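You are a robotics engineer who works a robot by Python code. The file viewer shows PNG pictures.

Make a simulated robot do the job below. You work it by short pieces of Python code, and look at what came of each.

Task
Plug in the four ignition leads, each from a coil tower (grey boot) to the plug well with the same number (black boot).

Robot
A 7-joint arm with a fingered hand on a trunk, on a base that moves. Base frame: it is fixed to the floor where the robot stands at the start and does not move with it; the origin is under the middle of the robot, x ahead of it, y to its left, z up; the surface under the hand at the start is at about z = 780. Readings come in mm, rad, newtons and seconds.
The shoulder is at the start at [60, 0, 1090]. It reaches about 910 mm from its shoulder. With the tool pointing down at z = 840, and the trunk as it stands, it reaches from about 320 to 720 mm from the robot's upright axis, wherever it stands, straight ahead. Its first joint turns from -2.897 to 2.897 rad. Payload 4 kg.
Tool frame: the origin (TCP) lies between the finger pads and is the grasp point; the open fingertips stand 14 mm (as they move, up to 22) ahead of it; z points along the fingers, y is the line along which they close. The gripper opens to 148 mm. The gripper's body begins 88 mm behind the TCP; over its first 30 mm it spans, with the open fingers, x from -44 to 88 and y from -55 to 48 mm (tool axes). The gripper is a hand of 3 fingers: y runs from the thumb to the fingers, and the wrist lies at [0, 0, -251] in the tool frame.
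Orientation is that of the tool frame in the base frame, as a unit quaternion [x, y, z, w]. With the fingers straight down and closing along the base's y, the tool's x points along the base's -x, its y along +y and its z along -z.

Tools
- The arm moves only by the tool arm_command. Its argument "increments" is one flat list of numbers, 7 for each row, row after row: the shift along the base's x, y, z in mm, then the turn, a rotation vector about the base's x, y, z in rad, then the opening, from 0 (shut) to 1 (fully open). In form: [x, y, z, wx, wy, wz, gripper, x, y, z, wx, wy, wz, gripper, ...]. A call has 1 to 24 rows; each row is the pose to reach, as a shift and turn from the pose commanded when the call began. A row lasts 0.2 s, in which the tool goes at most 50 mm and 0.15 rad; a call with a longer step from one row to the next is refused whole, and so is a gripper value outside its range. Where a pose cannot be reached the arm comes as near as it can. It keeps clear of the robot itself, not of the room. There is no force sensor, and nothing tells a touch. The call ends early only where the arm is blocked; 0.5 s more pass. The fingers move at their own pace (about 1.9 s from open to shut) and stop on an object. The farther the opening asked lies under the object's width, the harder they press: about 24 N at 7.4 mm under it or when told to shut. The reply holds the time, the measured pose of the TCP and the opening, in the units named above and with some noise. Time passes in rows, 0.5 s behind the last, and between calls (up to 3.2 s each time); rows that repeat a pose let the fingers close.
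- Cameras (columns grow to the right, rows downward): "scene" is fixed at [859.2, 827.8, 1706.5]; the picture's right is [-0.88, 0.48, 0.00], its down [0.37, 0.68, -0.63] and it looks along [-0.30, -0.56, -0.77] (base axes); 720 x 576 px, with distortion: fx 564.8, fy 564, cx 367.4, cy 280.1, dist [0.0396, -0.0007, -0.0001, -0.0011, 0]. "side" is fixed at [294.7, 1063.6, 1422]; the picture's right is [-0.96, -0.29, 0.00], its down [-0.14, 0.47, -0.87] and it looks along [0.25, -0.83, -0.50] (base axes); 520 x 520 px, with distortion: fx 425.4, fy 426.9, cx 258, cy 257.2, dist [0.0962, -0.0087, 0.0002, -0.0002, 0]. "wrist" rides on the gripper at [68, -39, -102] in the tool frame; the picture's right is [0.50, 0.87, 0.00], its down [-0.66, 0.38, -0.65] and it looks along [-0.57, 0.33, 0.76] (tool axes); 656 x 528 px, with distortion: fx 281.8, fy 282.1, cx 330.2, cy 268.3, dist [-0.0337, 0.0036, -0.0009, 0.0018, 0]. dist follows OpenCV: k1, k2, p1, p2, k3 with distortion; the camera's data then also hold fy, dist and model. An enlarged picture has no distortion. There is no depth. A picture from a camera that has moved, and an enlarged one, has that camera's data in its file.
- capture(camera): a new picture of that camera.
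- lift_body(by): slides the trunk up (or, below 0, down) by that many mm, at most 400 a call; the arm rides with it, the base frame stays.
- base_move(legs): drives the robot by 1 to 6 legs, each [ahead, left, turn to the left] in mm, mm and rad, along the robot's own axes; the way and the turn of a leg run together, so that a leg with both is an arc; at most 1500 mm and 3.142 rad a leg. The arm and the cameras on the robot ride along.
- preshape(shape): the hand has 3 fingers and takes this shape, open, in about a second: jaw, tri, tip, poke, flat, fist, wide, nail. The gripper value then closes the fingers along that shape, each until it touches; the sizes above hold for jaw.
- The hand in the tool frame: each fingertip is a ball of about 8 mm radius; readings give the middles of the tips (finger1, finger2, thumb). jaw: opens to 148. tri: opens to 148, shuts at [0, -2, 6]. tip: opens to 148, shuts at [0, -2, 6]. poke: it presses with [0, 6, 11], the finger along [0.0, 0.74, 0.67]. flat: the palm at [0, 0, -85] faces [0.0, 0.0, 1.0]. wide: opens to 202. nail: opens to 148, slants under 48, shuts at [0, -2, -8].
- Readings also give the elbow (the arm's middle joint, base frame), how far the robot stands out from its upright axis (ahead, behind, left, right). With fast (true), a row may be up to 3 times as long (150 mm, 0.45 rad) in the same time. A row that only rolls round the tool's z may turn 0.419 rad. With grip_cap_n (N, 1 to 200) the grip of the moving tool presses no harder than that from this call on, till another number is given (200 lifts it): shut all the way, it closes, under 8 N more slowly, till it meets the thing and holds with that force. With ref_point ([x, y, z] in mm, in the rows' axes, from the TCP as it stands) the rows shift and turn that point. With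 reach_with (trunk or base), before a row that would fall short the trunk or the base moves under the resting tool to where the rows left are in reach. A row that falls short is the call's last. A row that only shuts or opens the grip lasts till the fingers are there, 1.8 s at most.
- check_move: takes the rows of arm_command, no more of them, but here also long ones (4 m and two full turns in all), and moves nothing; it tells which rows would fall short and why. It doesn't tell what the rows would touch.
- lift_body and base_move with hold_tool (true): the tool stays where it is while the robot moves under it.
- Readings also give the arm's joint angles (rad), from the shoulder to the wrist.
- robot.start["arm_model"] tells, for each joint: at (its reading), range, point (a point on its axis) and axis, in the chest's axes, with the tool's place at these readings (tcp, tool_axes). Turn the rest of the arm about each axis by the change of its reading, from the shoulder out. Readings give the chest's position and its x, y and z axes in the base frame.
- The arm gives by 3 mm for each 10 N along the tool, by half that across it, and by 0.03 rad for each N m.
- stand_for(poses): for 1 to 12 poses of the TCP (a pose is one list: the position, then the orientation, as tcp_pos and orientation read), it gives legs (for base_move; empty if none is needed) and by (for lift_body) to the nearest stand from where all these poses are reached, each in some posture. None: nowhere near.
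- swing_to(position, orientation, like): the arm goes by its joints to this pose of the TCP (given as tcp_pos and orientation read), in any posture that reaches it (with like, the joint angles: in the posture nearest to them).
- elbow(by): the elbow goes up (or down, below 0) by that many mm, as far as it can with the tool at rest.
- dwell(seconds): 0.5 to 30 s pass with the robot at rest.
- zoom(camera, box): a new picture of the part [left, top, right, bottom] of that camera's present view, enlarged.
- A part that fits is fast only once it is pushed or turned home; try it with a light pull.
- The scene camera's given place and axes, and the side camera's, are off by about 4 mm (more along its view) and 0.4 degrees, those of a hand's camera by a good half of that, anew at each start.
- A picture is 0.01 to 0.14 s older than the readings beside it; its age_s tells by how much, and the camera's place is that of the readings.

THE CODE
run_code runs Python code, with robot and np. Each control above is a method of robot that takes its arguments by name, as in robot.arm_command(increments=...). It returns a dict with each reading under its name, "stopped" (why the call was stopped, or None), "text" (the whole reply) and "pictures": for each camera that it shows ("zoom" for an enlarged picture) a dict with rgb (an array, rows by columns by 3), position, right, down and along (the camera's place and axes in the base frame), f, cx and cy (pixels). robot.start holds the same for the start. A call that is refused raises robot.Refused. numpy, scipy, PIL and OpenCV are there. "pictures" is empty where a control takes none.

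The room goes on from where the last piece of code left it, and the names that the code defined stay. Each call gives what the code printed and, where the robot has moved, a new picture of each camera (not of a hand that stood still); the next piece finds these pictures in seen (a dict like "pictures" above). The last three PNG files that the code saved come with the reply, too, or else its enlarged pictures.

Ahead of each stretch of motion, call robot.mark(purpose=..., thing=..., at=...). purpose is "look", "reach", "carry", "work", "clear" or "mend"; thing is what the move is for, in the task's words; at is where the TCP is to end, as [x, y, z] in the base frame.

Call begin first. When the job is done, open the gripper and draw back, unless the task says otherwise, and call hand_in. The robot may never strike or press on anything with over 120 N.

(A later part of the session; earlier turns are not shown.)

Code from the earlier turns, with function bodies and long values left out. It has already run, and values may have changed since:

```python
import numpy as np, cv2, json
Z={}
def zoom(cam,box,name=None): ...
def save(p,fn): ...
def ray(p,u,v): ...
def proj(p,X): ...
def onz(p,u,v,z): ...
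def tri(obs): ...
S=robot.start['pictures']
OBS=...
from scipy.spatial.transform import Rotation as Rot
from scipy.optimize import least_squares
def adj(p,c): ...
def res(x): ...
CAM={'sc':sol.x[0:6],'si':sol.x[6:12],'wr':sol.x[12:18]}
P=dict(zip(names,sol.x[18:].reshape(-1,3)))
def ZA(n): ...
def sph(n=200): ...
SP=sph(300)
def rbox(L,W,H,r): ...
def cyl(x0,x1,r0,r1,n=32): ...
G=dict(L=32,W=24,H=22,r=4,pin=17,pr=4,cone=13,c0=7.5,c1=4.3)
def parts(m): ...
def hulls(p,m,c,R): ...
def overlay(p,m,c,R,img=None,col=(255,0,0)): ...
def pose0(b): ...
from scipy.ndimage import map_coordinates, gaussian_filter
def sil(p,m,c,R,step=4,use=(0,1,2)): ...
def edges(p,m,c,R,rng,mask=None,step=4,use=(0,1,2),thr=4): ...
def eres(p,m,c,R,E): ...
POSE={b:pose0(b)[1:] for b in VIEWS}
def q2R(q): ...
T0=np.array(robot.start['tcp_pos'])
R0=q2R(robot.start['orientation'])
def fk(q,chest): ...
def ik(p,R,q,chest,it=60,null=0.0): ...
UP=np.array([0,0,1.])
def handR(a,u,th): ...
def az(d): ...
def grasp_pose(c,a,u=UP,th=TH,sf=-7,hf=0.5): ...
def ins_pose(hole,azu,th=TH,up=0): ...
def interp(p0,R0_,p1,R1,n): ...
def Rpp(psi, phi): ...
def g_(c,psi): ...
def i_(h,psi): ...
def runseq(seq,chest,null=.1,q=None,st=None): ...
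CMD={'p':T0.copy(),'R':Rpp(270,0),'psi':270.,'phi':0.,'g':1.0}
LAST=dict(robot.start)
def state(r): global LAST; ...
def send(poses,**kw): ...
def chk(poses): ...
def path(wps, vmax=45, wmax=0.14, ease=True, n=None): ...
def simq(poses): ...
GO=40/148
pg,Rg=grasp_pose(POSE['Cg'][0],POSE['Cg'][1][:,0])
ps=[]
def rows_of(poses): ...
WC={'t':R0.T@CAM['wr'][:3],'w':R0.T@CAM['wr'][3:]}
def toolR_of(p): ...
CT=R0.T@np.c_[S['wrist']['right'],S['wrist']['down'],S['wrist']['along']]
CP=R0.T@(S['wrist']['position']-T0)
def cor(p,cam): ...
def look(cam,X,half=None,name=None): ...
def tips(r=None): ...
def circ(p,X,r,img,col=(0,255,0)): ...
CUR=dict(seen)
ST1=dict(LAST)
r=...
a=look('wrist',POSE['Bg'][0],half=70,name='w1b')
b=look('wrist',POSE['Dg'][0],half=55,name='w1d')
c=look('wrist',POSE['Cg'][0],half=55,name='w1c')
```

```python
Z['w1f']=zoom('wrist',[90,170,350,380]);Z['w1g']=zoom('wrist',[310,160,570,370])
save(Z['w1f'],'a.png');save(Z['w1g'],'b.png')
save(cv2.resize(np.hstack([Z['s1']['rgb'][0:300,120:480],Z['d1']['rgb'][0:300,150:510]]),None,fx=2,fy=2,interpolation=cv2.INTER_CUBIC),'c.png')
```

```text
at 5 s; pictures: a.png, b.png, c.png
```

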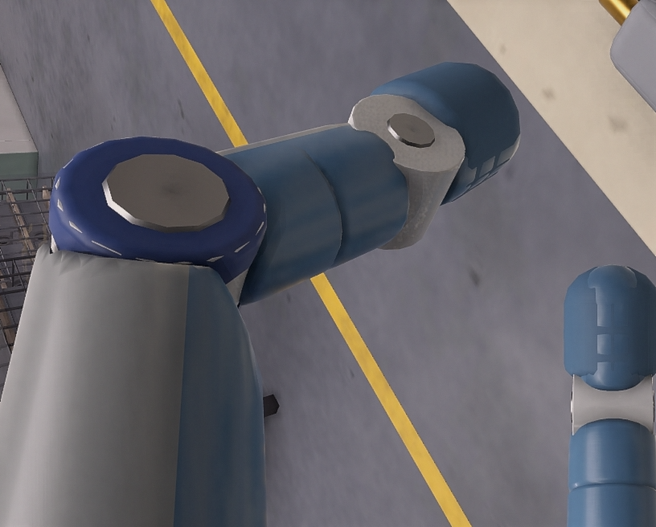

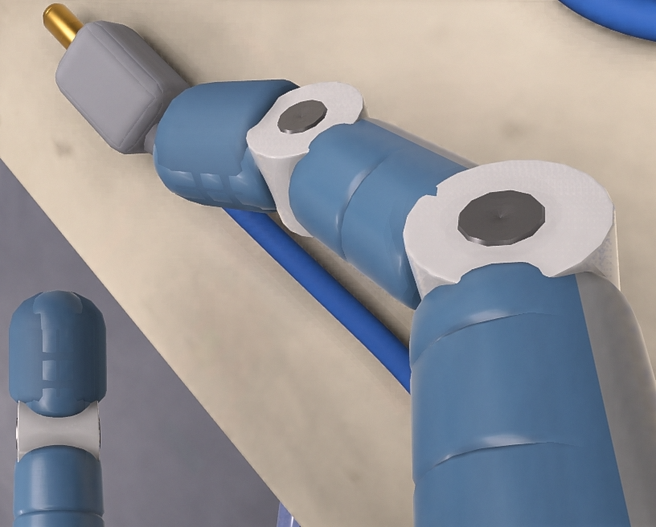

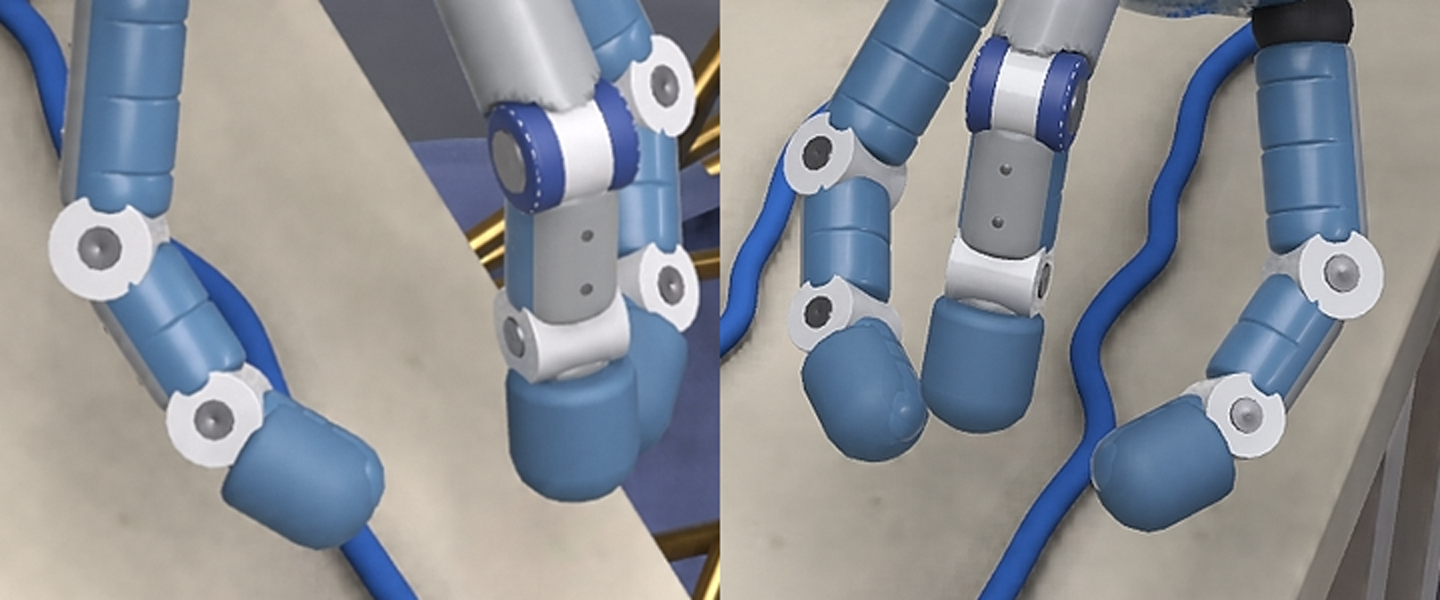

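```python
HE={'p':np.array([68.,-39,-102]),'R':CT.copy()}
def wristcam(p,tp,Rt,he=None):
    he=he or HE;q=dict(p);q.pop('_g',None);A=Rt@he['R'];q['position']=tp+Rt@he['p'];q['right'],q['down'],q['along']=A.T;return q
STATES=[(T0,Rpp(270,0)),((np.array(ST1['tcp_pos'])+CMD['p'])/2,Rot.from_matrix([q2R(ST1['orientation']),CMD['R']]).mean().as_matrix())]
VW={n:({'sc':'scene','si':'side','wr':'wrist'}[n[:2]],0) for n in Z if n[:3] in('sc_','si_','wr_')}
VW.update(s1=('scene',1),d1=('side',1),w1f=('wrist',1),w1g=('wrist',1),w1b=('wrist',1),w1c=('wrist',1),w1d=('wrist',1))
OBS2={k:list(v) for k,v in OBS.items()}
OBS2['Cg_tip'].append(('w1c',180,58));OBS2['Bg_root'].append(('w1b',500,209));OBS2['Dg_tip'].append(('w1d',298,399))
# finger axle faces: (view,finger,joint,side,u,v)
FO=[('s1',0,0,-1,170,123.3),('s1',0,1,-1,226.3,208.8),('s1',1,0,1,452.3,43.3),('s1',1,1,1,455.3,142.8),('s1',2,0,1,373.3,80.8),('s1',2,1,1,376.8,167.8),
('d1',0,0,-1,198.3,75.8),('d1',0,1,-1,198.3,155.8),('d1',1,0,1,460.3,135.8),('d1',1,1,1,412.3,207.3),('d1',2,0,-1,328.3,49.8),('d1',2,1,-1,312.3,139.3),
('w1f',2,0,1,166,189),('w1f',2,1,1,411,127),('w1g',0,0,-1,502,216),('w1g',0,1,-1,302,115)]
FA=np.radians([30,150,270])
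def ba(show=True):
    names=list(OBS2);ns=len(STATES)
    def un(x):
        C={'sc':x[0:6],'si':x[6:12]};he={'p':np.array([68.,-39,-102])+x[12:15],'R':Rot.from_rotvec(x[15:18]).as_matrix()@CT}
        st=[(s[0]+d[:3],Rot.from_rotvec(d[3:]).as_matrix()@s[1]) for s,d in zip(STATES,x[18:18+6*ns].reshape(-1,6))]
        fp=x[18+6*ns:29+6*ns];return C,he,st,fp,x[29+6*ns:].reshape(-1,3)
    RAY={}
    def lray(n,u,v):
        if (n,u,v) not in RAY:
            o,d=ray(Z[n],u,v);RAY[n,u,v]=np.array([d@Z[n]['right'],d@Z[n]['down'],d@Z[n]['along']])
        return RAY[n,u,v]
    def res(x):
        C,he,st,fp,X=un(x);r=[];cams={}
        for n,(cam,k) in VW.items():
            q=wristcam(Z[n],*st[k],he) if cam=='wrist' else adj(Z[n],C[cam[:2]]);cams[n]=(q['position'],np.c_[q['right'],q['down'],q['along']])
        for c,s,a in((x[0:6],3,.005),(x[6:12],3,.005),(x[12:18],2,.004)): r+=list(c[:3]/s)+list(c[3:]/a)
        for d in x[18:18+6*ns].reshape(-1,6): r+=list(d[:3]/.4)+list(d[3:]/.002)
        for i,k in enumerate(names):
            for n,u,v in OBS2[k]:
                o,A=cams[n];r+=list(np.cross(A@lray(n,u,v),X[i]-o)/(0.15 if k[0] in'TW' else 0.5))
        for n,f,j,sd,u,v in FO:
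            tp,Rt=st[VW[n][1]];e=np.array([np.cos(FA[f]),np.sin(FA[f]),0]);b=np.cross(UP,e)
            rho,z=fp[2*j:2*j+2]+(fp[7+2*j:9+2*j] if f==2 else 0);h=fp[4+j] if not(f==2 and j==0) else fp[6]
            o,A=cams[n];r+=list(np.cross(A@lray(n,u,v),tp+Rt@(rho*e+z*UP+sd*h*b)-o)/.4)
        r+=list(fp[7:]/.7)
        D=dict(zip(names,X))
        for grp,s in(([k for k in names if k[0]=='T'],0.1),([k for k in names if k[0]=='W'],0.1),([k for k in names if k[0] in 'ABCD'],0.6)):
            z=np.array([D[k][2] for k in grp]);r+=list((z-z.mean())/s)
        return np.array(r)
    x0=np.r_[CAM['sc'],CAM['si'],np.zeros(6+6*ns),[55,-45,42,-12,10,9,12,0,0,0,0],np.array([P[k] for k in names]).ravel()]
    s=least_squares(res,x0,x_scale=np.r_[[1,1,1,.001,.001,.001]*(3+ns),np.ones(len(x0)-18-6*ns)],loss='soft_l1',max_nfev=30)
    C,he,st,fp,X=un(s.x);cov=np.linalg.inv(s.jac.T@s.jac);sd=np.sqrt(np.diag(cov))
    print('cost',s.cost,len(s.fun));print({k:(v[:3],np.degrees(v[3:])) for k,v in C.items()});print('he',he['p'],np.degrees(s.x[15:18]),sd[12:15]);print('state',s.x[18:18+6*ns].reshape(-1,6)*[1,1,1,57,57,57]);print('fp',fp)
    for k,x,e in zip(names,X,sd[29+6*ns:].reshape(-1,3)):
        if k[0] in 'TW' or k[:2]=='Cg': print(k,x,x-P[k],e)
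    return C,he,st,dict(zip(names,X))
out=ba()
```

```text
cost 39.90086242381756 313
{'sc': (array([-0.55, -2.65, -1.45]), array([0.43, 0.25, 0.09])), 'si': (array([-0.37,  0.91,  1.69]), array([ 0.11, -0.23, -0.18]))}
he [ 65.23 -39.22 -97.67] [-0.05  0.06  0.17] [0.45 0.62 1.54]
state [[-0.19 -0.06  0.02 -0.02  0.03  0.01]
 [ 0.22  0.08 -0.03 -0.01  0.05  0.03]]
fp [ 54.89 -42.48  43.66 -10.22   9.13   8.5    9.4    1.81  -0.54  -5.41  -4.12]
T3 [590.16 251.58 952.84] [ 2.97 -1.2  -2.51] [0.56 0.91 1.34]
T1 [583.48 201.83 952.81] [ 2.95 -1.19 -2.5 ] [0.57 0.91 1.35]
T4 [576.8  152.16 952.84] [ 2.93 -1.18 -2.5 ] [0.59 0.92 1.35]
T2 [570.29 102.51 952.87] [ 2.92 -1.17 -2.51] [0.63 0.95 1.35]
W1 [ 738.76  312.09 1004.72] [ 2.97 -1.33 -2.53] [0.77 1.11 1.37]
W2 [ 724.66  205.28 1004.67] [ 2.92 -1.3  -2.52] [0.76 1.09 1.38]
W3 [ 710.34   98.41 1004.71] [ 2.88 -1.26 -2.52] [0.81 1.12 1.39]
W4 [ 696.5   -6.4 1004.7] [ 2.86 -1.27 -2.53] [0.89 1.23 1.39]
Cg_tip [382.59 338.79 791.6 ] [ 3.2  -1.06 -2.69] [0.56 0.87 1.35]
Cg_root [374.15 276.78 792.23] [ 3.   -1.06 -2.73] [0.56 0.93 1.43]
at 5 s; pictures: none, as the robot has not moved
```

```python
def adopt(out):
    C,he,st,D=out
    sh=np.mean([D[k]-P[k] for k in D],0)
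    CAM.update(C);HE.update(he);P.update(D);return sh
sh=adopt(out);HERE=out[2][1]
POSE={b:(c+sh,R) for b,(c,R) in POSE.items()}
def here():
    return (np.array(LAST['tcp_pos']),q2R(LAST['orientation']))
def cor(p,cam):
    if cam=='wrist': return wristcam(p,*HERE)
    q=adj(p,CAM[cam[:2]]);q.pop('_g',None);return q
def tips(): return HERE[0]+np.array(LAST['fingertips'])@HERE[1].T
for n,k,cam in(('a','w1','wrist'),('b','s1','scene'),('c','d1','side')):
    p=cor(Z[k],cam);save(circ(p,tips(),8,overlay(p,G,*POSE['Cg'])),n+'.png')
```

```text
at 5 s; pictures: a.png, b.png, c.png
```

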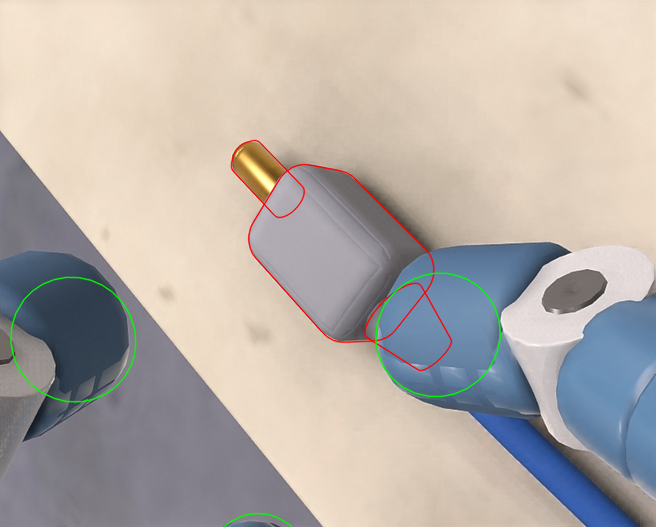

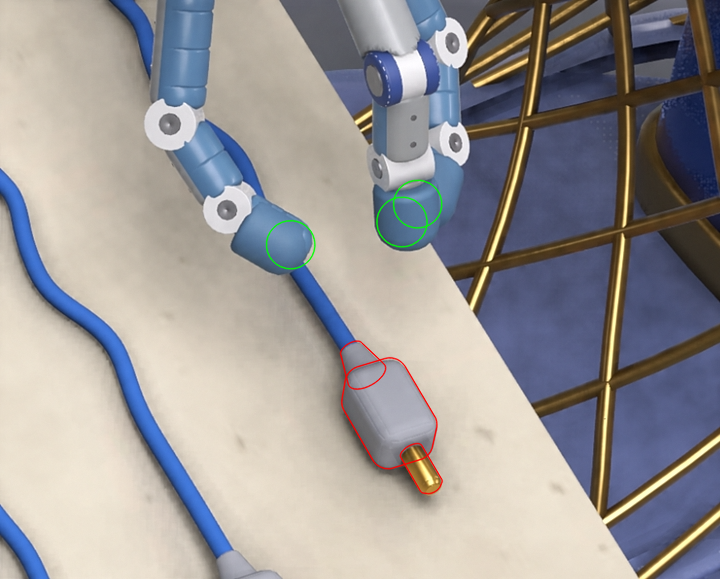

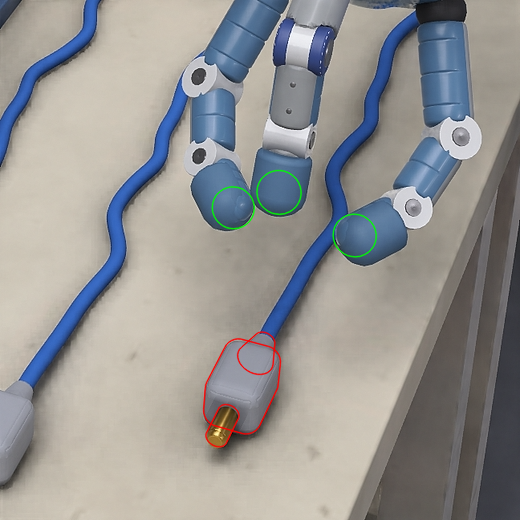

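```python
def after():
    global CUR,HERE
    CUR={c:robot.capture(camera=c)['pictures'][c] for c in('scene','side','wrist')}
    HERE=here()
pg,Rg=grasp_pose(POSE['Cg'][0],POSE['Cg'][1][:,0],sf=-6,hf=1.0)
ps=path([(pg+UP*2,Rg,GO)],vmax=16)
ps+=[(pg+UP*1,Rg,30/148),(pg,Rg,13/148),(pg,Rg,13/148)]
robot.mark(purpose='reach',thing='grey boot of the first ignition lead',at=pg.tolist())
r=send(ps);after()
def views(X,m=None,pose=None,hw=75,hs=None):
    V=[look('wrist',X,half=hw),look('scene',X,half=hs),look('side',X,half=hs)]
    for n,p in zip('abc',V):
        im=np.ascontiguousarray(p['rgb']).copy()
        if m: im=overlay(p,m,*pose,img=im)
        save(im,n+'.png')
    return V
V=views(POSE['Cg'][0],G,POSE['Cg'],hw=100)
```

```text
{'stopped': None, 'clock': 7.4, 'tcp_pos': [378.3, 303.8, 804.8], 'orientation': [0.911, -0.059, 0.028, -0.407], 'width': 22.7, 'fingertips': [[15.9, 5.9, 4.3], [-16.5, 5.5, 4.3], [0.7, -10.2, 2.8]], 'joint angles': [-0.438, 0.812, -0.054, 2.299, 2.063, 0.859, 0.061]}
meas-cmd [ 0.65  0.39 -0.31] [ 0.13 -0.19  0.23]
at 8 s; pictures: scene, wrist, side, a.png, b.png, c.png
```

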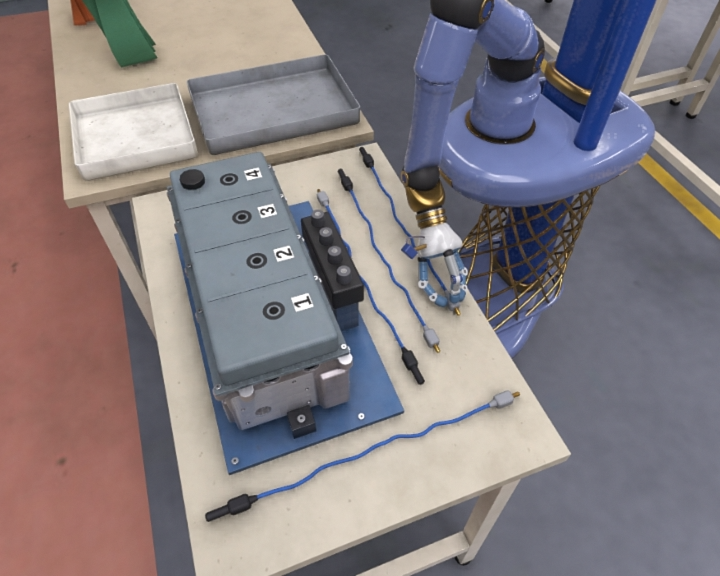

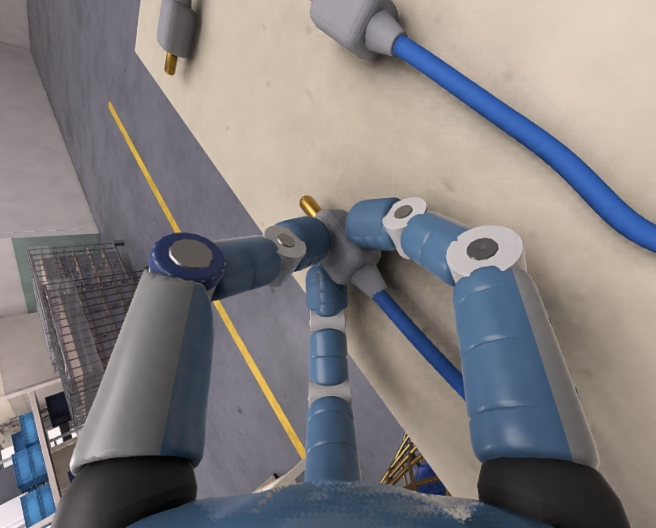

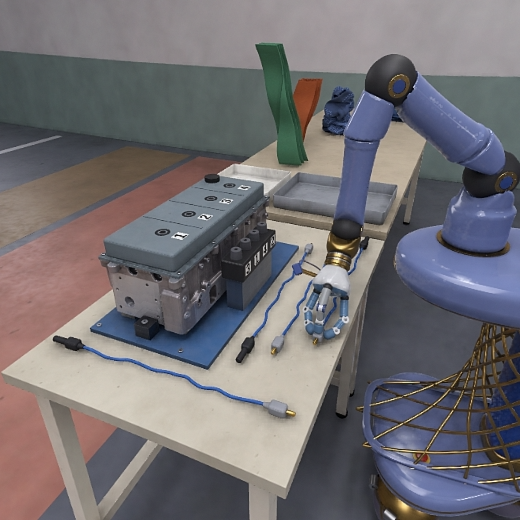

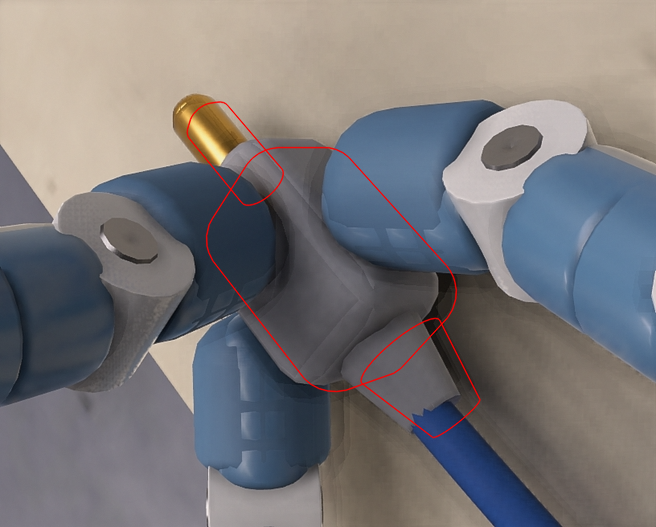

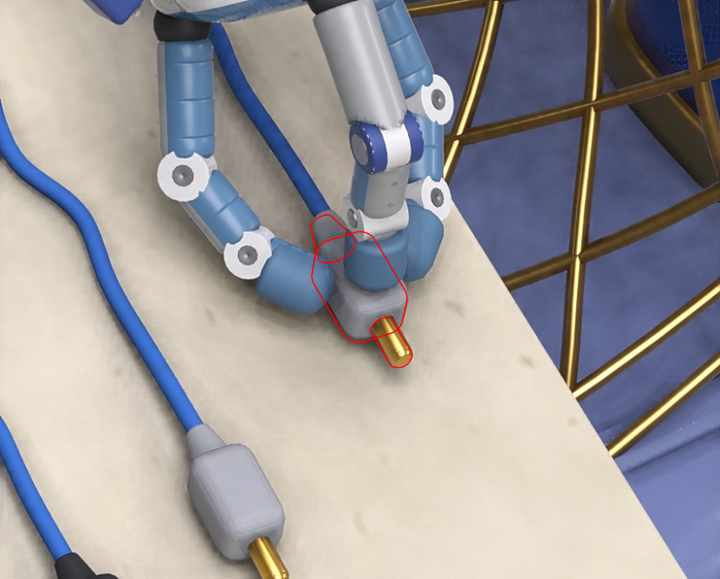

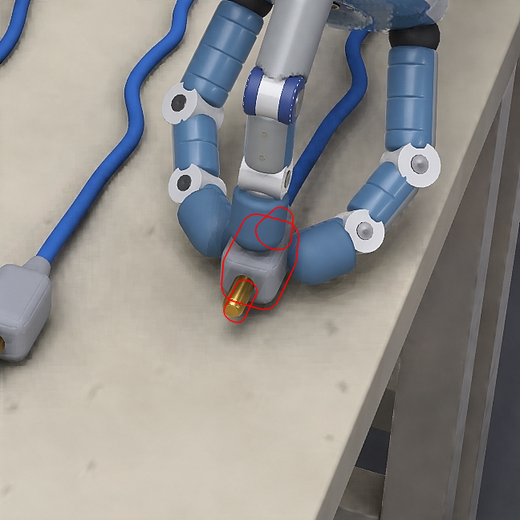

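```python
def finger_spheres():
    out=[]
    for f,t in enumerate(np.array(LAST['fingertips'])):
        e=np.array([np.cos(FA[f]),np.sin(FA[f]),0]);d=(e*.78-UP*.62) if f<2 else (e*.62-UP*.78)
        j=t+d*23;k=e*48+UP*-43
        for s in np.linspace(.08,1,5): out.append(t+(j-t)*s)
        for s in np.linspace(0,1,6)[1:]: out.append(j+(k-j)*s)
        for s in np.linspace(0,1,7)[1:]: out.append(k+(e*38-UP*91-k)*s)
    return HERE[0]+np.array(out)@HERE[1].T
def fmask(p):
    X=finger_spheres();m=np.zeros(p['rgb'].shape[:2],np.uint8)
    for x in X:
        d=(x-p['position'])@p['along']
        if d<25: continue
        h=cv2.convexHull(proj(p,x+SP[::3]*11).astype(np.float32)).reshape(-1,2)
        cv2.fillConvexPoly(m,np.clip(h,-5000,5000).astype(np.int32),1)
    return lambda q:m[int(q[1]),int(q[0])]>0
def fitboot(V,m,c,R,rngs=(2.5,1.5,.8,.6),masks=True,prior=(5,.2),quiet=False):
    MK=[fmask(p) if masks else None for p in V];c0,R0_=c.copy(),R.copy()
    for rg in rngs:
        E=[edges(p,m,c,R,max(2.5,rg*p['f']/((c-p['position'])@p['along'])),mk,step=max(3,1.*p['f']/((c-p['position'])@p['along']))) for p,mk in zip(V,MK)]
        def un(x): return c+x[:3],Rot.from_rotvec(x[3:]/30).as_matrix()@R
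        def f(x):
            cc,RR=un(x)
            return np.concatenate([eres(p,m,cc,RR,e) for p,e in zip(V,E)]+[(cc-c0)/prior[0]*.2,Rot.from_matrix(RR@R0_.T).as_rotvec()/prior[1]*.2])
        s=least_squares(f,np.zeros(6),loss='cauchy',f_scale=max(.2,rg/4),max_nfev=12,jac=lambda x:np.stack([(f(x+.03*e)-f(x-.03*e))/.06 for e in np.eye(6)],1))
        c,R=un(s.x)
    if not quiet: print('fit n',[len(e) for e in E],'med',[round(float(np.median(abs(eres(p,m,c,R,e)))),2) if e else None for p,e in zip(V,E)])
    for n,p,e in zip('abc',V,E):
        im=overlay(p,m,c,R)
        for _,q,_n in e: cv2.circle(im,(int(round(q[0])),int(round(q[1]))),1,(0,255,0),-1)
        save(im,n+'.png')
    return c,R
def inhand(c,R,m):
    ct=HERE[1].T@(c-HERE[0]);Rt=HERE[1].T@R
    print('in hand: centre',ct,'axis',Rt[:,0],'theta %.1f'%np.degrees(np.arccos(Rt[2,0])),'tips in boot frame',((tips()-c)@R).round(1).tolist())
    return ct,Rt
c,R=fitboot(V,G,POSE['Cg'][0]+[0,0,2],POSE['Cg'][1]);print(c-POSE['Cg'][0],R[:,0])
IH=inhand(c,R,G)
```

```text
fit n [67, 86, 55] med [0.09, 0.08, 0.09]
[0.7  1.12 3.78] [ 0.14  0.99 -0.02]
in hand: centre [-0.06  4.22  8.92] axis [ 0.01 -0.65  0.76] theta 40.7 tips in boot frame [[-4.5, -16.0, 1.7], [-4.5, 16.4, 2.1], [4.8, -0.7, 14.9]]
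at 8 s; pictures: a.png, b.png, c.png
```

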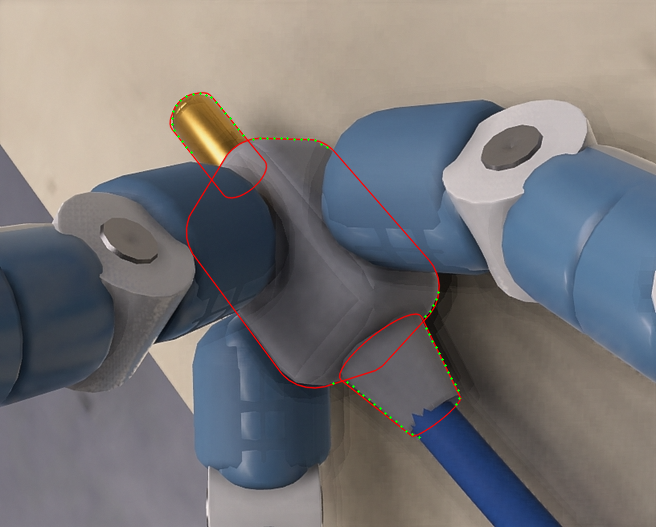

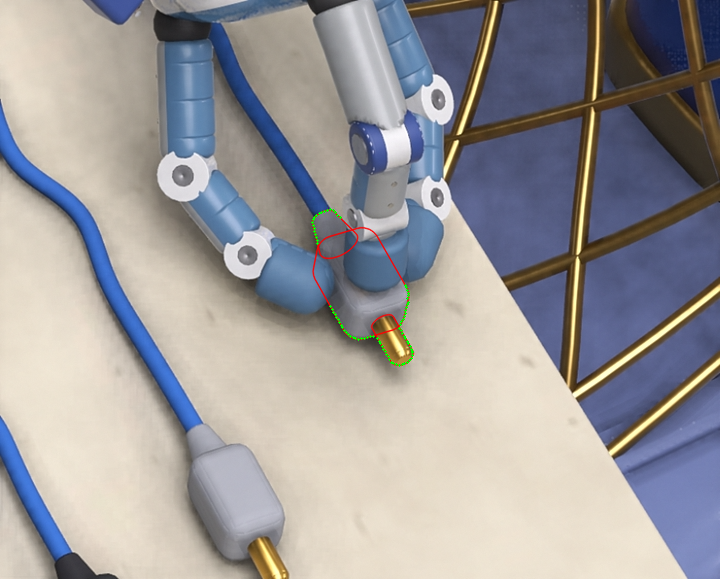

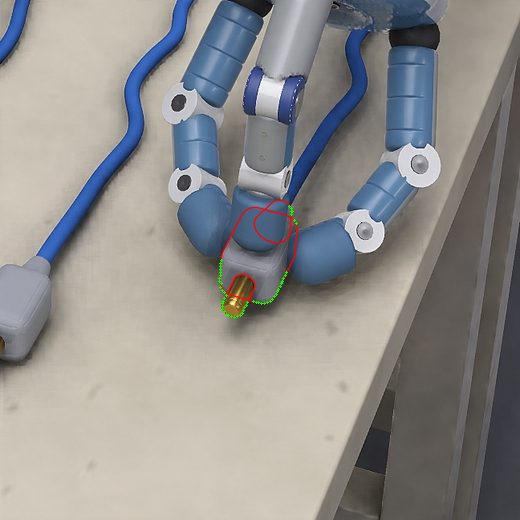

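```python
def tool_for(hole,gap,psi,IH,m):
    # tool pose that puts the boot upright with its tip 'gap' above the hole
    ct,Rt=IH;a=-UP;u=az(psi);Rb=np.c_[a,np.cross(u,a),u]
    R=Rb@Rt.T;c=hole+UP*(gap+m['pin']+m['L']/2)
    return c-R@ct,R
GS=CMD['g']
pT,RT=tool_for(P['T2'],14,135,IH,G)
ps=path([(np.array([392,275,890.]),Rpp(90,30),GS),(np.array([490,165,1015.]),Rpp(120,-20),GS),(pT,RT,GS)],vmax=36,wmax=.12)
print(pT);simq(ps);r=chk(ps)
if 'would fall short' not in r['text']:
    robot.mark(purpose='carry',thing='grey boot to coil tower 2',at=pT.tolist())
    r=send(ps);after()
    def held(IH): return HERE[0]+HERE[1]@IH[0],HERE[1]@IH[1]
    c,R=held(IH);V=views(c-UP*18,hw=100);c,R=fitboot(V,G,c,R);IH2=inhand(c,R,G);print('tip-hole',c+R[:,0]*33-P['T2'],'axis',R[:,0])
```

```text
[ 563.99  108.96 1003.88]
17 rows; end q [-1.05  0.54 -0.68  1.83 -0.54  0.72  1.65] min q6 0.57 err 0.0
every row is in reach
fingertips at the last pose, as now bent (base frame): [[580.0, 116.0, 1004.0], [557.0, 94.0, 1004.0], [560.0, 114.0, 997.0]]
{'stopped': None, 'clock': 11.5, 'tcp_pos': [563.4, 110.6, 1003.6], 'orientation': [0.865, 0.362, 0.13, 0.322], 'width': 20.2, 'fingertips': [[16.0, 4.9, 4.2], [-16.0, 5.7, 4.2], [-0.3, -6.4, 0.3]], 'joint angles': [-1.077, 0.559, -0.714, 1.824, -0.501, 0.712, 1.62]}
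meas-cmd [-0.59  1.64 -0.28] [0.03 0.06 0.33]
fit n [51, 28, 48] med [0.2, 0.19, 0.25]
in hand: centre [-0.42  3.86  9.86] axis [-0.02 -0.67  0.75] theta 41.8 tips in boot frame [[-5.2, -16.4, 2.4], [-5.2, 15.6, 3.0], [-0.3, -0.6, 14.0]]
tip-hole [-1.64  1.06 12.79] axis [-0.03 -0.   -1.  ]
at 12 s; pictures: scene, wrist, side, a.png, b.png, c.png
```

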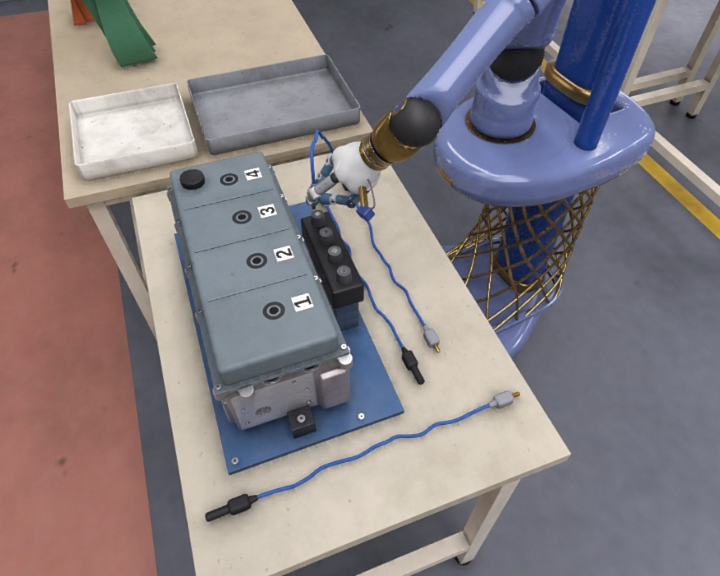

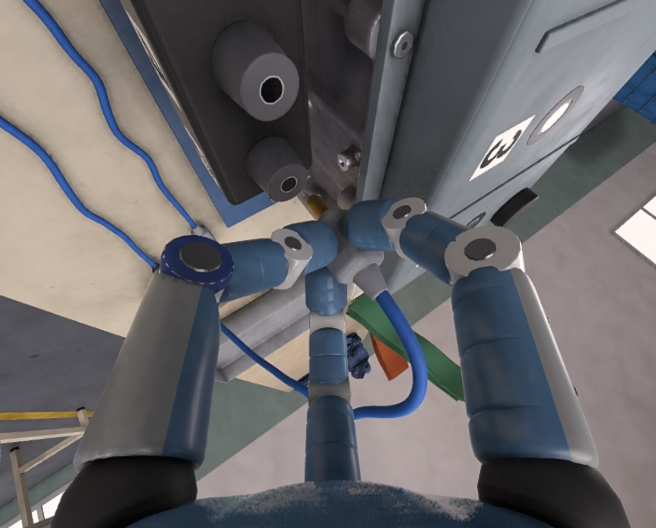

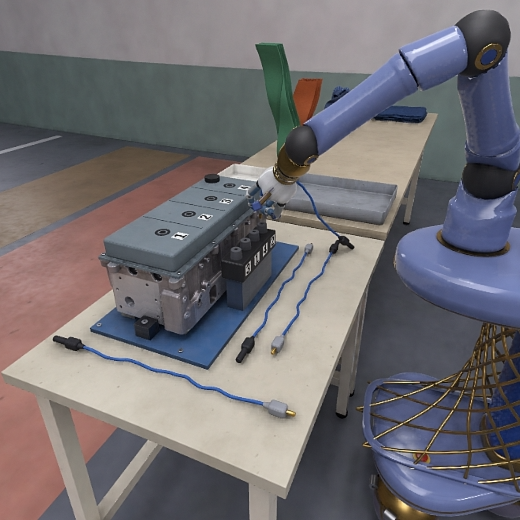

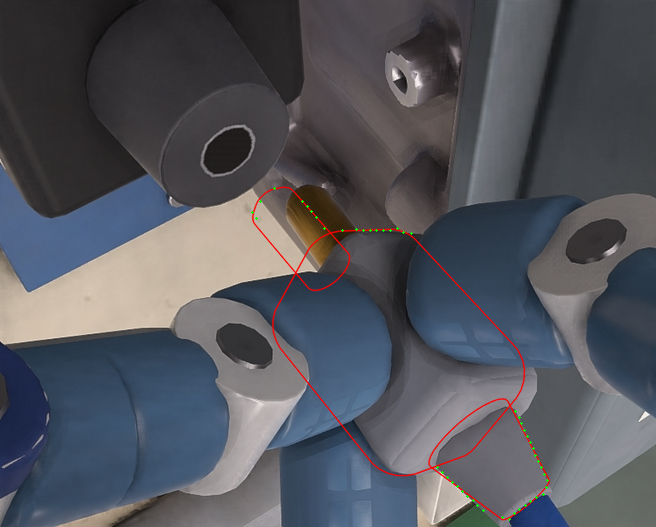

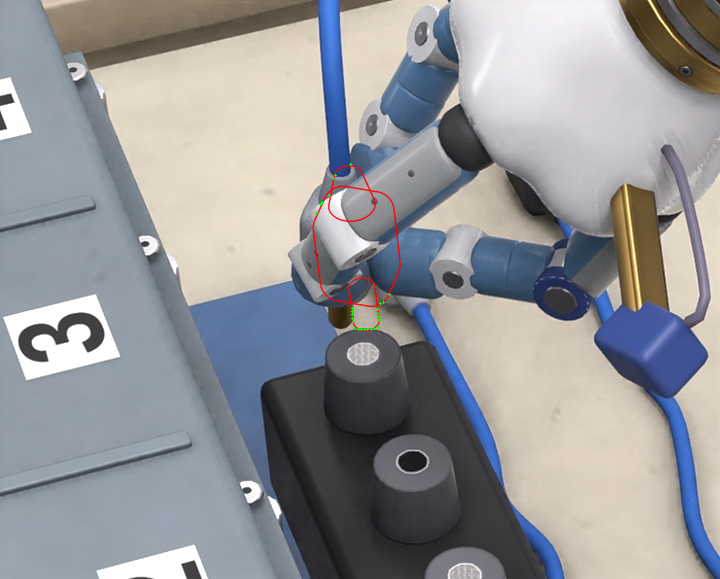

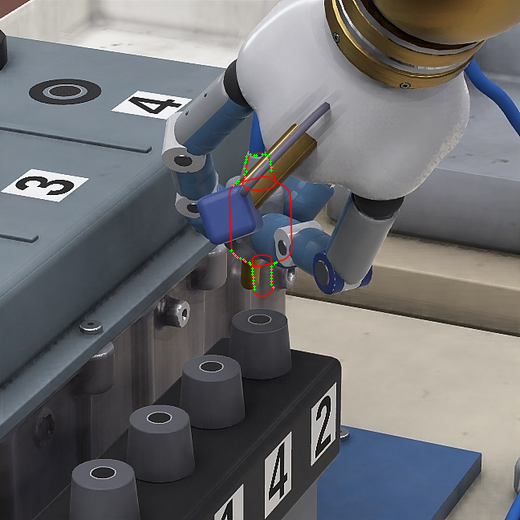

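```python
def score(V,m,c,R,MK):
    sc=0
    for p,mk in zip(V,MK):
        k=p['f']/((c-p['position'])@p['along'])
        E=edges(p,m,c,R,max(2,.7*k),mk,step=max(3,k))
        if E: sc+=np.exp(-(eres(p,m,c,R,E)/.35)**2).sum()
    return sc
def fit_held(V,m,IH,angs=range(-6,31,3)):
    c,R=held(IH);M=tips()[:2].mean(0);ax=HERE[1][:,0];MK=[fmask(p) for p in V];cand=[]
    for a in angs:
        Ra=Rot.from_rotvec(-ax*np.radians(a)).as_matrix();cand.append((M+Ra@(c-M),Ra@R))
    sc=[score(V,m,*k,MK) for k in cand];best=None
    for i in np.argsort(sc)[::-1][:3]:
        k=fitboot(V,m,*cand[i],quiet=True,rngs=(1.8,1,.6));s=score(V,m,*k,MK)
        if best is None or s>best[0]: best=(s,k)
    print('scores',np.round(sc),round(best[0]))
    return fitboot(V,m,*best[1],rngs=(.8,.6))
c,R=fit_held(V,G,IH);IH2=inhand(c,R,G);print('tip-hole',c+R[:,0]*33-P['T2'],'axis',R[:,0])
```

```text
scores [73. 77. 59. 49. 44. 50. 41. 47. 35. 33. 32. 28. 32.] 89
fit n [59, 35, 59] med [0.17, 0.23, 0.28]
in hand: centre [-0.86  3.92  9.72] axis [ 0.04 -0.76  0.65] theta 49.5 tips in boot frame [[-3.7, -17.1, 3.0], [-5.5, 14.8, 3.6], [1.7, -1.0, 13.8]]
tip-hole [-3.87  5.11 13.32] axis [-0.09  0.13 -0.99]
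at 12 s; pictures: a.png, b.png, c.png
```

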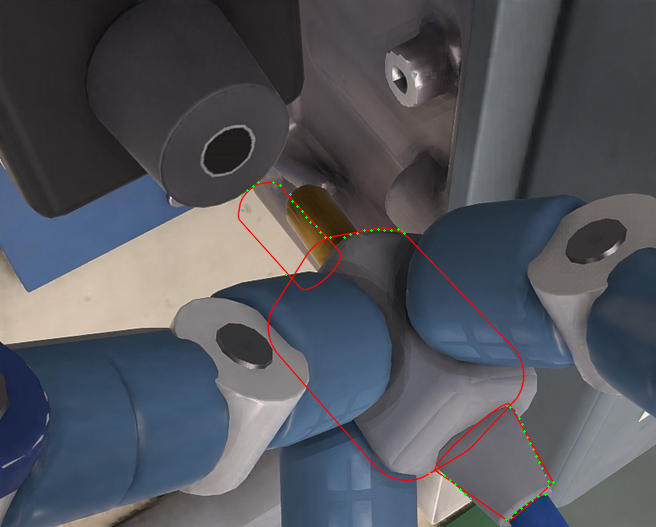

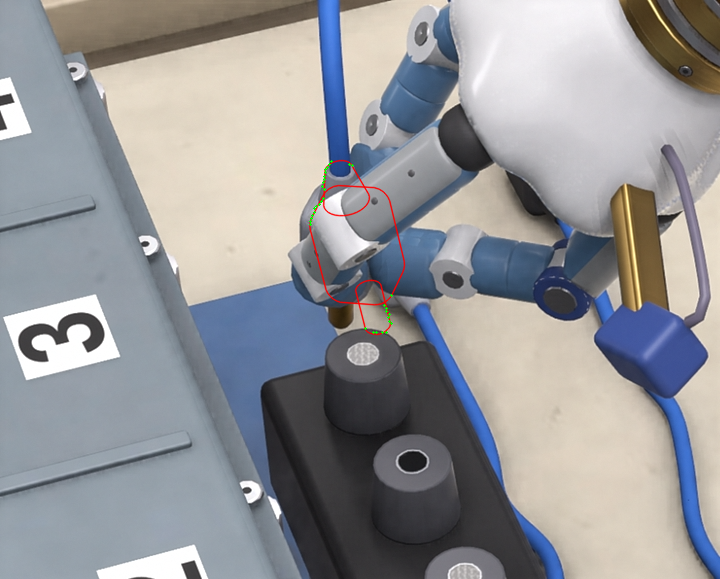

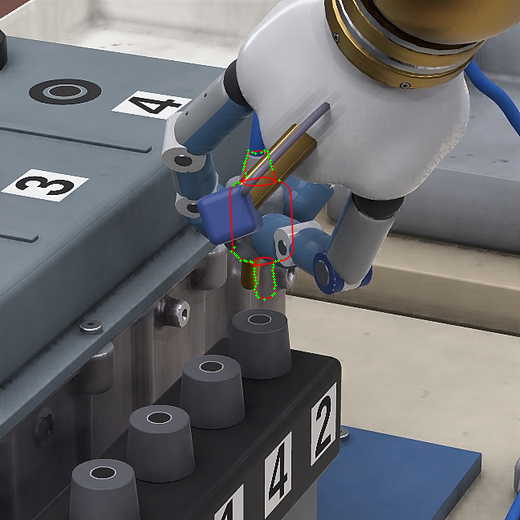

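```python
def from_pts(V,m,tipuv,rootuv,u0):
    t,e1=tri([(p,*uv) for p,uv in zip(V,tipuv) if uv]);ro,e2=tri([(p,*uv) for p,uv in zip(V,rootuv) if uv])
    a=t-ro;print('len',np.linalg.norm(a).round(1),e1,e2);a/=np.linalg.norm(a);u=u0-a*(u0@a);u/=np.linalg.norm(u)
    c=((t-a*(m['pin']+m['L']/2))+(ro+a*(m['cone']+m['L']/2)))/2
    return c,np.c_[a,np.cross(u,a),u]
c,R=from_pts(V,G,[(306,204),(340,321),(249,285)],[(528,498),(340,174),None],held(IH)[1][:,2])
IH2=inhand(c,R,G)
c,R=fitboot(V,G,c,R,rngs=(1.2,.8,.6));IH2=inhand(c,R,G);print('tip-hole',c+R[:,0]*33-P['T2'],'axis',R[:,0])
for p,uv in zip(V,[(228,152),(362.5,353.5),(259.5,319.5)]): print(proj(p,P['T2']),uv)
```

```text
len 60.9 [1.0, 0.3, 0.8] [0.4, 0.4]
in hand: centre [-0.29  7.79 13.29] axis [ 0.02 -0.6   0.8 ] theta 36.8 tips in boot frame [[-5.2, -16.4, 7.8], [-6.3, 15.6, 7.1], [-1.9, -0.0, 19.1]]
fit n [37, 47, 53] med [0.43, 0.08, 0.11]
in hand: centre [-0.13  7.99 13.06] axis [ 0.03 -0.6   0.8 ] theta 37.2 tips in boot frame [[-4.7, -16.3, 7.9], [-6.2, 15.7, 7.1], [-1.5, 0.2, 19.2]]
tip-hole [ 5.31 -3.16 13.09] axis [ 0.06 -0.03 -1.  ]
[238.37 149.77] (228, 152)
[362.4  352.82] (362.5, 353.5)
[259.63 318.5 ] (259.5, 319.5)
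at 12 s; pictures: a.png, b.png, c.png
```

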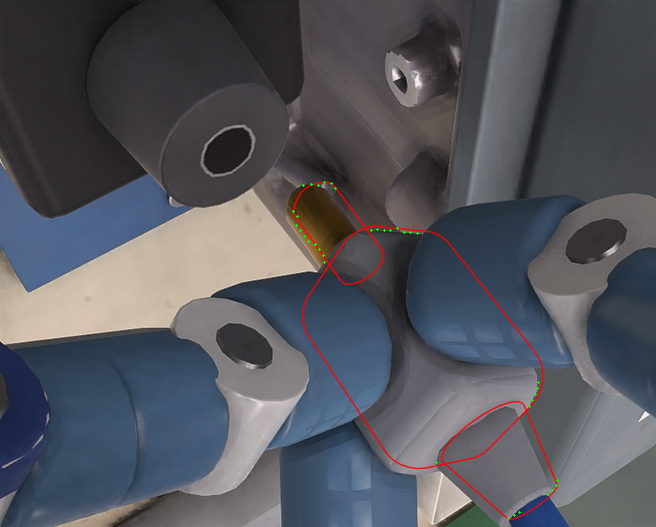

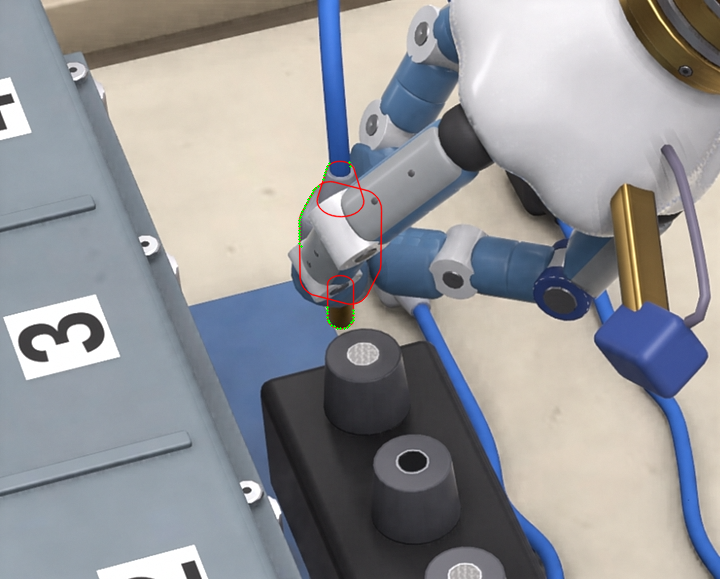

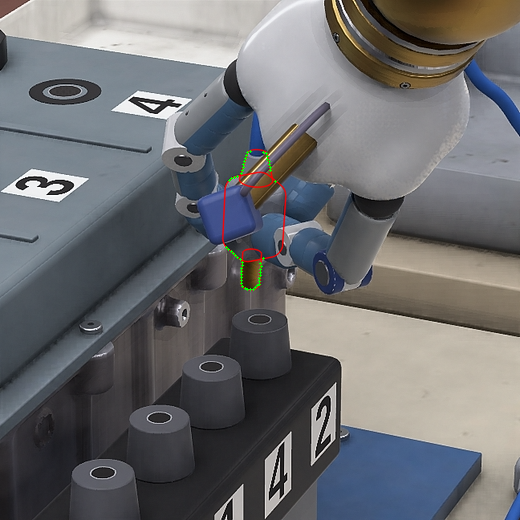

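```python
def fit_circle(p,X,r,rg=1.5):
    # image centre shift of a level circle of radius r round X
    k=p['f']/((X-p['position'])@p['along']);an=np.linspace(0,2*np.pi,60,endpoint=False)
    im=gaussian_filter(np.asarray(p['rgb'],float),(.8,.8,0));X=X.copy()
    e1,e2=p['right']/k,p['down']/k;sh=np.zeros(2)
    for rr in(rg,rg*.6,rg*.4):
        q=proj(p,X+r*np.c_[np.cos(an),np.sin(an),0*an])+sh;t=np.roll(q,-1,0)-np.roll(q,1,0);n=np.c_[t[:,1],-t[:,0]];n/=np.linalg.norm(n,axis=1)[:,None]
        if n[0]@(q[0]-q.mean(0))<0:n=-n
        w=max(2,rr*k);ts=np.arange(-w,w+.01,.25);d=[]
        for a,b in zip(q,n):
            pts=a+ts[:,None]*b;v=np.stack([map_coordinates(im[...,c],[pts[:,1],pts[:,0]],order=1,mode='nearest') for c in range(3)],1)
            g=np.linalg.norm(np.gradient(v,.25,axis=0),axis=1);d.append(ts[np.argmax(g*np.exp(-(ts/w)**2*.7))])
        s=least_squares(lambda x:n@x[:2]+x[2]-np.array(d),np.zeros(3),loss='cauchy',f_scale=.7);sh+=s.x[:2]
    return proj(p,X)+sh
def tie(obs,prior=(1.,.003)):
    # refine the present tool pose from landmarks seen by the hand camera: obs = (picture,X,uv)
    global HERE
    H0=here()
    def un(x): return H0[0]+x[:3],Rot.from_rotvec(x[3:]/200).as_matrix()@H0[1]
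    def f(x):
        H=un(x);r=list(x[:3]/prior[0])+list(x[3:]/200/prior[1])
        for p,X,uv in obs:
            q=wristcam(p,*H);r+=list((proj(q,X)-uv)*((X-q['position'])@q['along'])/q['f']/.15)
        return r
    s=least_squares(f,np.zeros(6),diff_step=None,jac=lambda x:np.stack([(np.array(f(x+.03*e))-np.array(f(x-.03*e)))/.06 for e in np.eye(6)],1));HERE=un(s.x)
    print('tie',s.x[:3],np.degrees(s.x[3:]/200),'res',np.round(s.fun[6:]*.15,2))
w4=look('wrist',P['T4'],half=55);save(w4,'a.png')
u2=fit_circle(V[0],P['T2'],4.8,2.2);u4=fit_circle(w4,P['T4'],4.8,2.2);print(u2,u4,proj(w4,P['T4']))
print('given cam offset in tool',here()[1].T@(CUR['wrist']['position']-here()[0]), CUR['wrist']['position']-(CMD['p']+CMD['R']@np.array([68,-39,-102.])))
tie([(V[0],P['T2'],u2),(w4,P['T4'],u4)])
V[0]=cor(V[0],'wrist')
c,R=fitboot(V,G,c,R,rngs=(1.2,.8,.6));IH2=inhand(c,R,G);print('tip-hole',c+R[:,0]*33-P['T2'],'axis',R[:,0],'true-cmd',HERE[0]-CMD['p'])
save(w4,'c.png')
```

```text
[227.63 150.96] [307.76 261.31] [333.88 267.95]
given cam offset in tool [  68.51  -39.99 -102.67] [-1.69  2.7  -0.35]
tie [ 1.63 -1.18  0.03] [ 0.01 -0.05  0.06] res [ 0.06 -0.09 -0.02  0.08]
fit n [72, 50, 57] med [0.13, 0.07, 0.1]
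in hand: centre [-0.27  6.6  11.4 ] axis [ 0.03 -0.6   0.8 ] theta 37.2 tips in boot frame [[-4.2, -16.5, 5.6], [-5.7, 15.5, 5.2], [-1.0, -0.1, 17.1]]
tip-hole [ 5.4  -2.88 13.5 ] axis [ 0.06 -0.03 -1.  ] true-cmd [ 1.04  0.46 -0.25]
at 13 s; pictures: a.png, b.png, c.png
```

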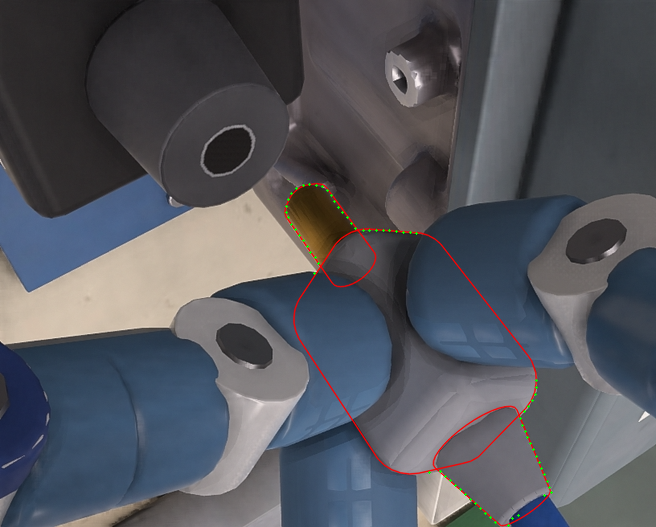

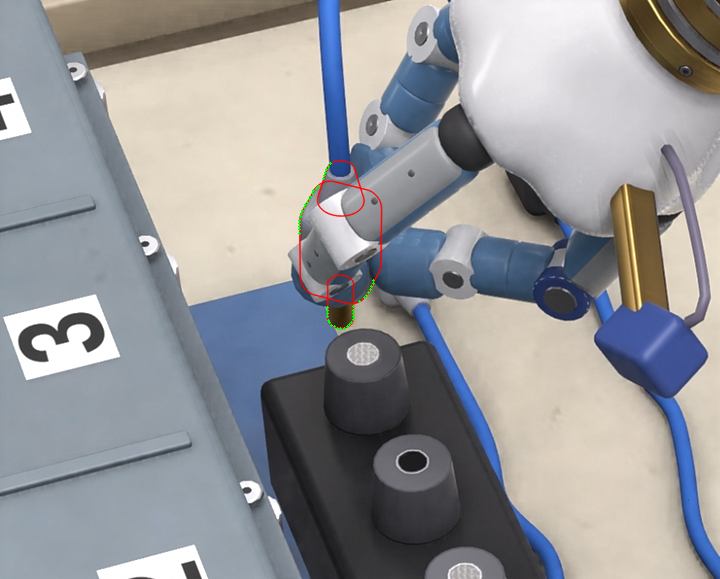

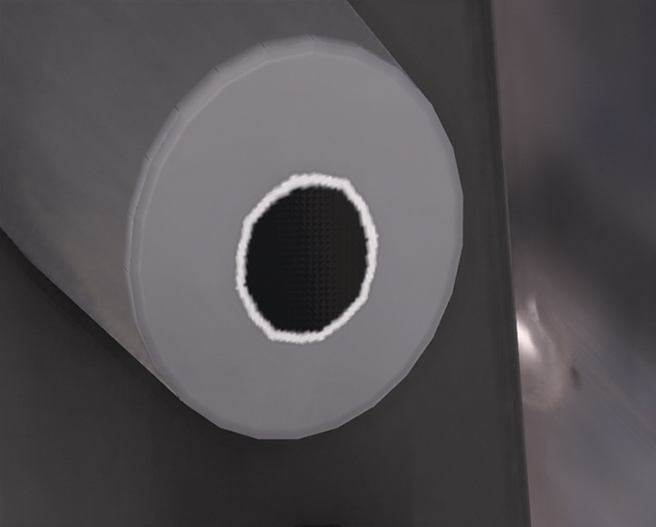

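```python
def aim(c,R,m,hole,gap):
    # commanded pose that makes the boot upright with the tip 'gap' above the hole
    tip=c+R[:,0]*(m['pin']+m['L']/2);w=np.cross(R[:,0],-UP);Rw=Rot.from_rotvec(w/max(np.linalg.norm(w),1e-9)*np.arcsin(np.linalg.norm(w))).as_matrix()
    return hole+UP*gap+Rw@(HERE[0]-tip)+(CMD['p']-HERE[0]),Rw@CMD['R']
def here():
    return ((np.array(LAST['tcp_pos'])+2*CMD['p'])/3,Rot.from_matrix([q2R(LAST['orientation']),CMD['R']]).mean().as_matrix())
def measure(hole,m,IHx,marks,rngs=(2,1.2,.8,.6),hw=100):
    c,R=held(IHx);V=views(c+R[:,0]*15,hw=hw);obs=[]
    for k,r_ in marks:
        w=look('wrist',P[k],half=55);obs.append((w,P[k],fit_circle(w,P[k],r_,2.2)))
    if obs: tie(obs);V[0]=cor(V[0],'wrist')
    c,R=fitboot(V,m,*held(IHx),rngs=rngs);I=inhand(c,R,m);print('tip-hole',c+R[:,0]*(m['pin']+m['L']/2)-hole,'axis',R[:,0].round(3).tolist(),'true-cmd',HERE[0]-CMD['p'])
    return V,c,R,I
p1,R1=aim(c,R,G,P['T2'],2.5)
robot.mark(purpose='carry',thing='grey boot to coil tower 2',at=p1.tolist())
r=send(path([(p1,R1,GS)],n=3));after()
V,c,R,IH2=measure(P['T2'],G,IH2,[('T4',4.8)])
```

```text
{'stopped': None, 'clock': 14.2, 'tcp_pos': [563.4, 112.3, 994.6], 'orientation': [0.873, 0.37, 0.108, 0.3], 'width': 20.0, 'fingertips': [[16.5, 6.2, 4.5], [-16.0, 5.7, 4.2], [0.2, -8.5, 2.5]], 'joint angles': [-1.011, 0.562, -0.656, 1.794, -0.436, 0.738, 1.541]}
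meas-cmd [2.49 1.41 0.89] [0.04 0.02 0.3 ]
tie [1.23 0.02 0.39] [ 0.01 -0.03 -0.03] res [ 0.03 -0.01]
fit n [71, 46, 60] med [0.16, 0.08, 0.3]
in hand: centre [-0.32  6.68 11.61] axis [ 0.05 -0.63  0.78] theta 38.9 tips in boot frame [[-4.4, -17.0, 5.0], [-5.9, 15.5, 5.3], [2.4, -0.3, 17.5]]
tip-hole [0.81 0.85 3.33] axis [-0.008, 0.031, -0.999] true-cmd [2.06 0.49 0.69]
at 14 s; pictures: scene, wrist, side, a.png, b.png, c.png
```

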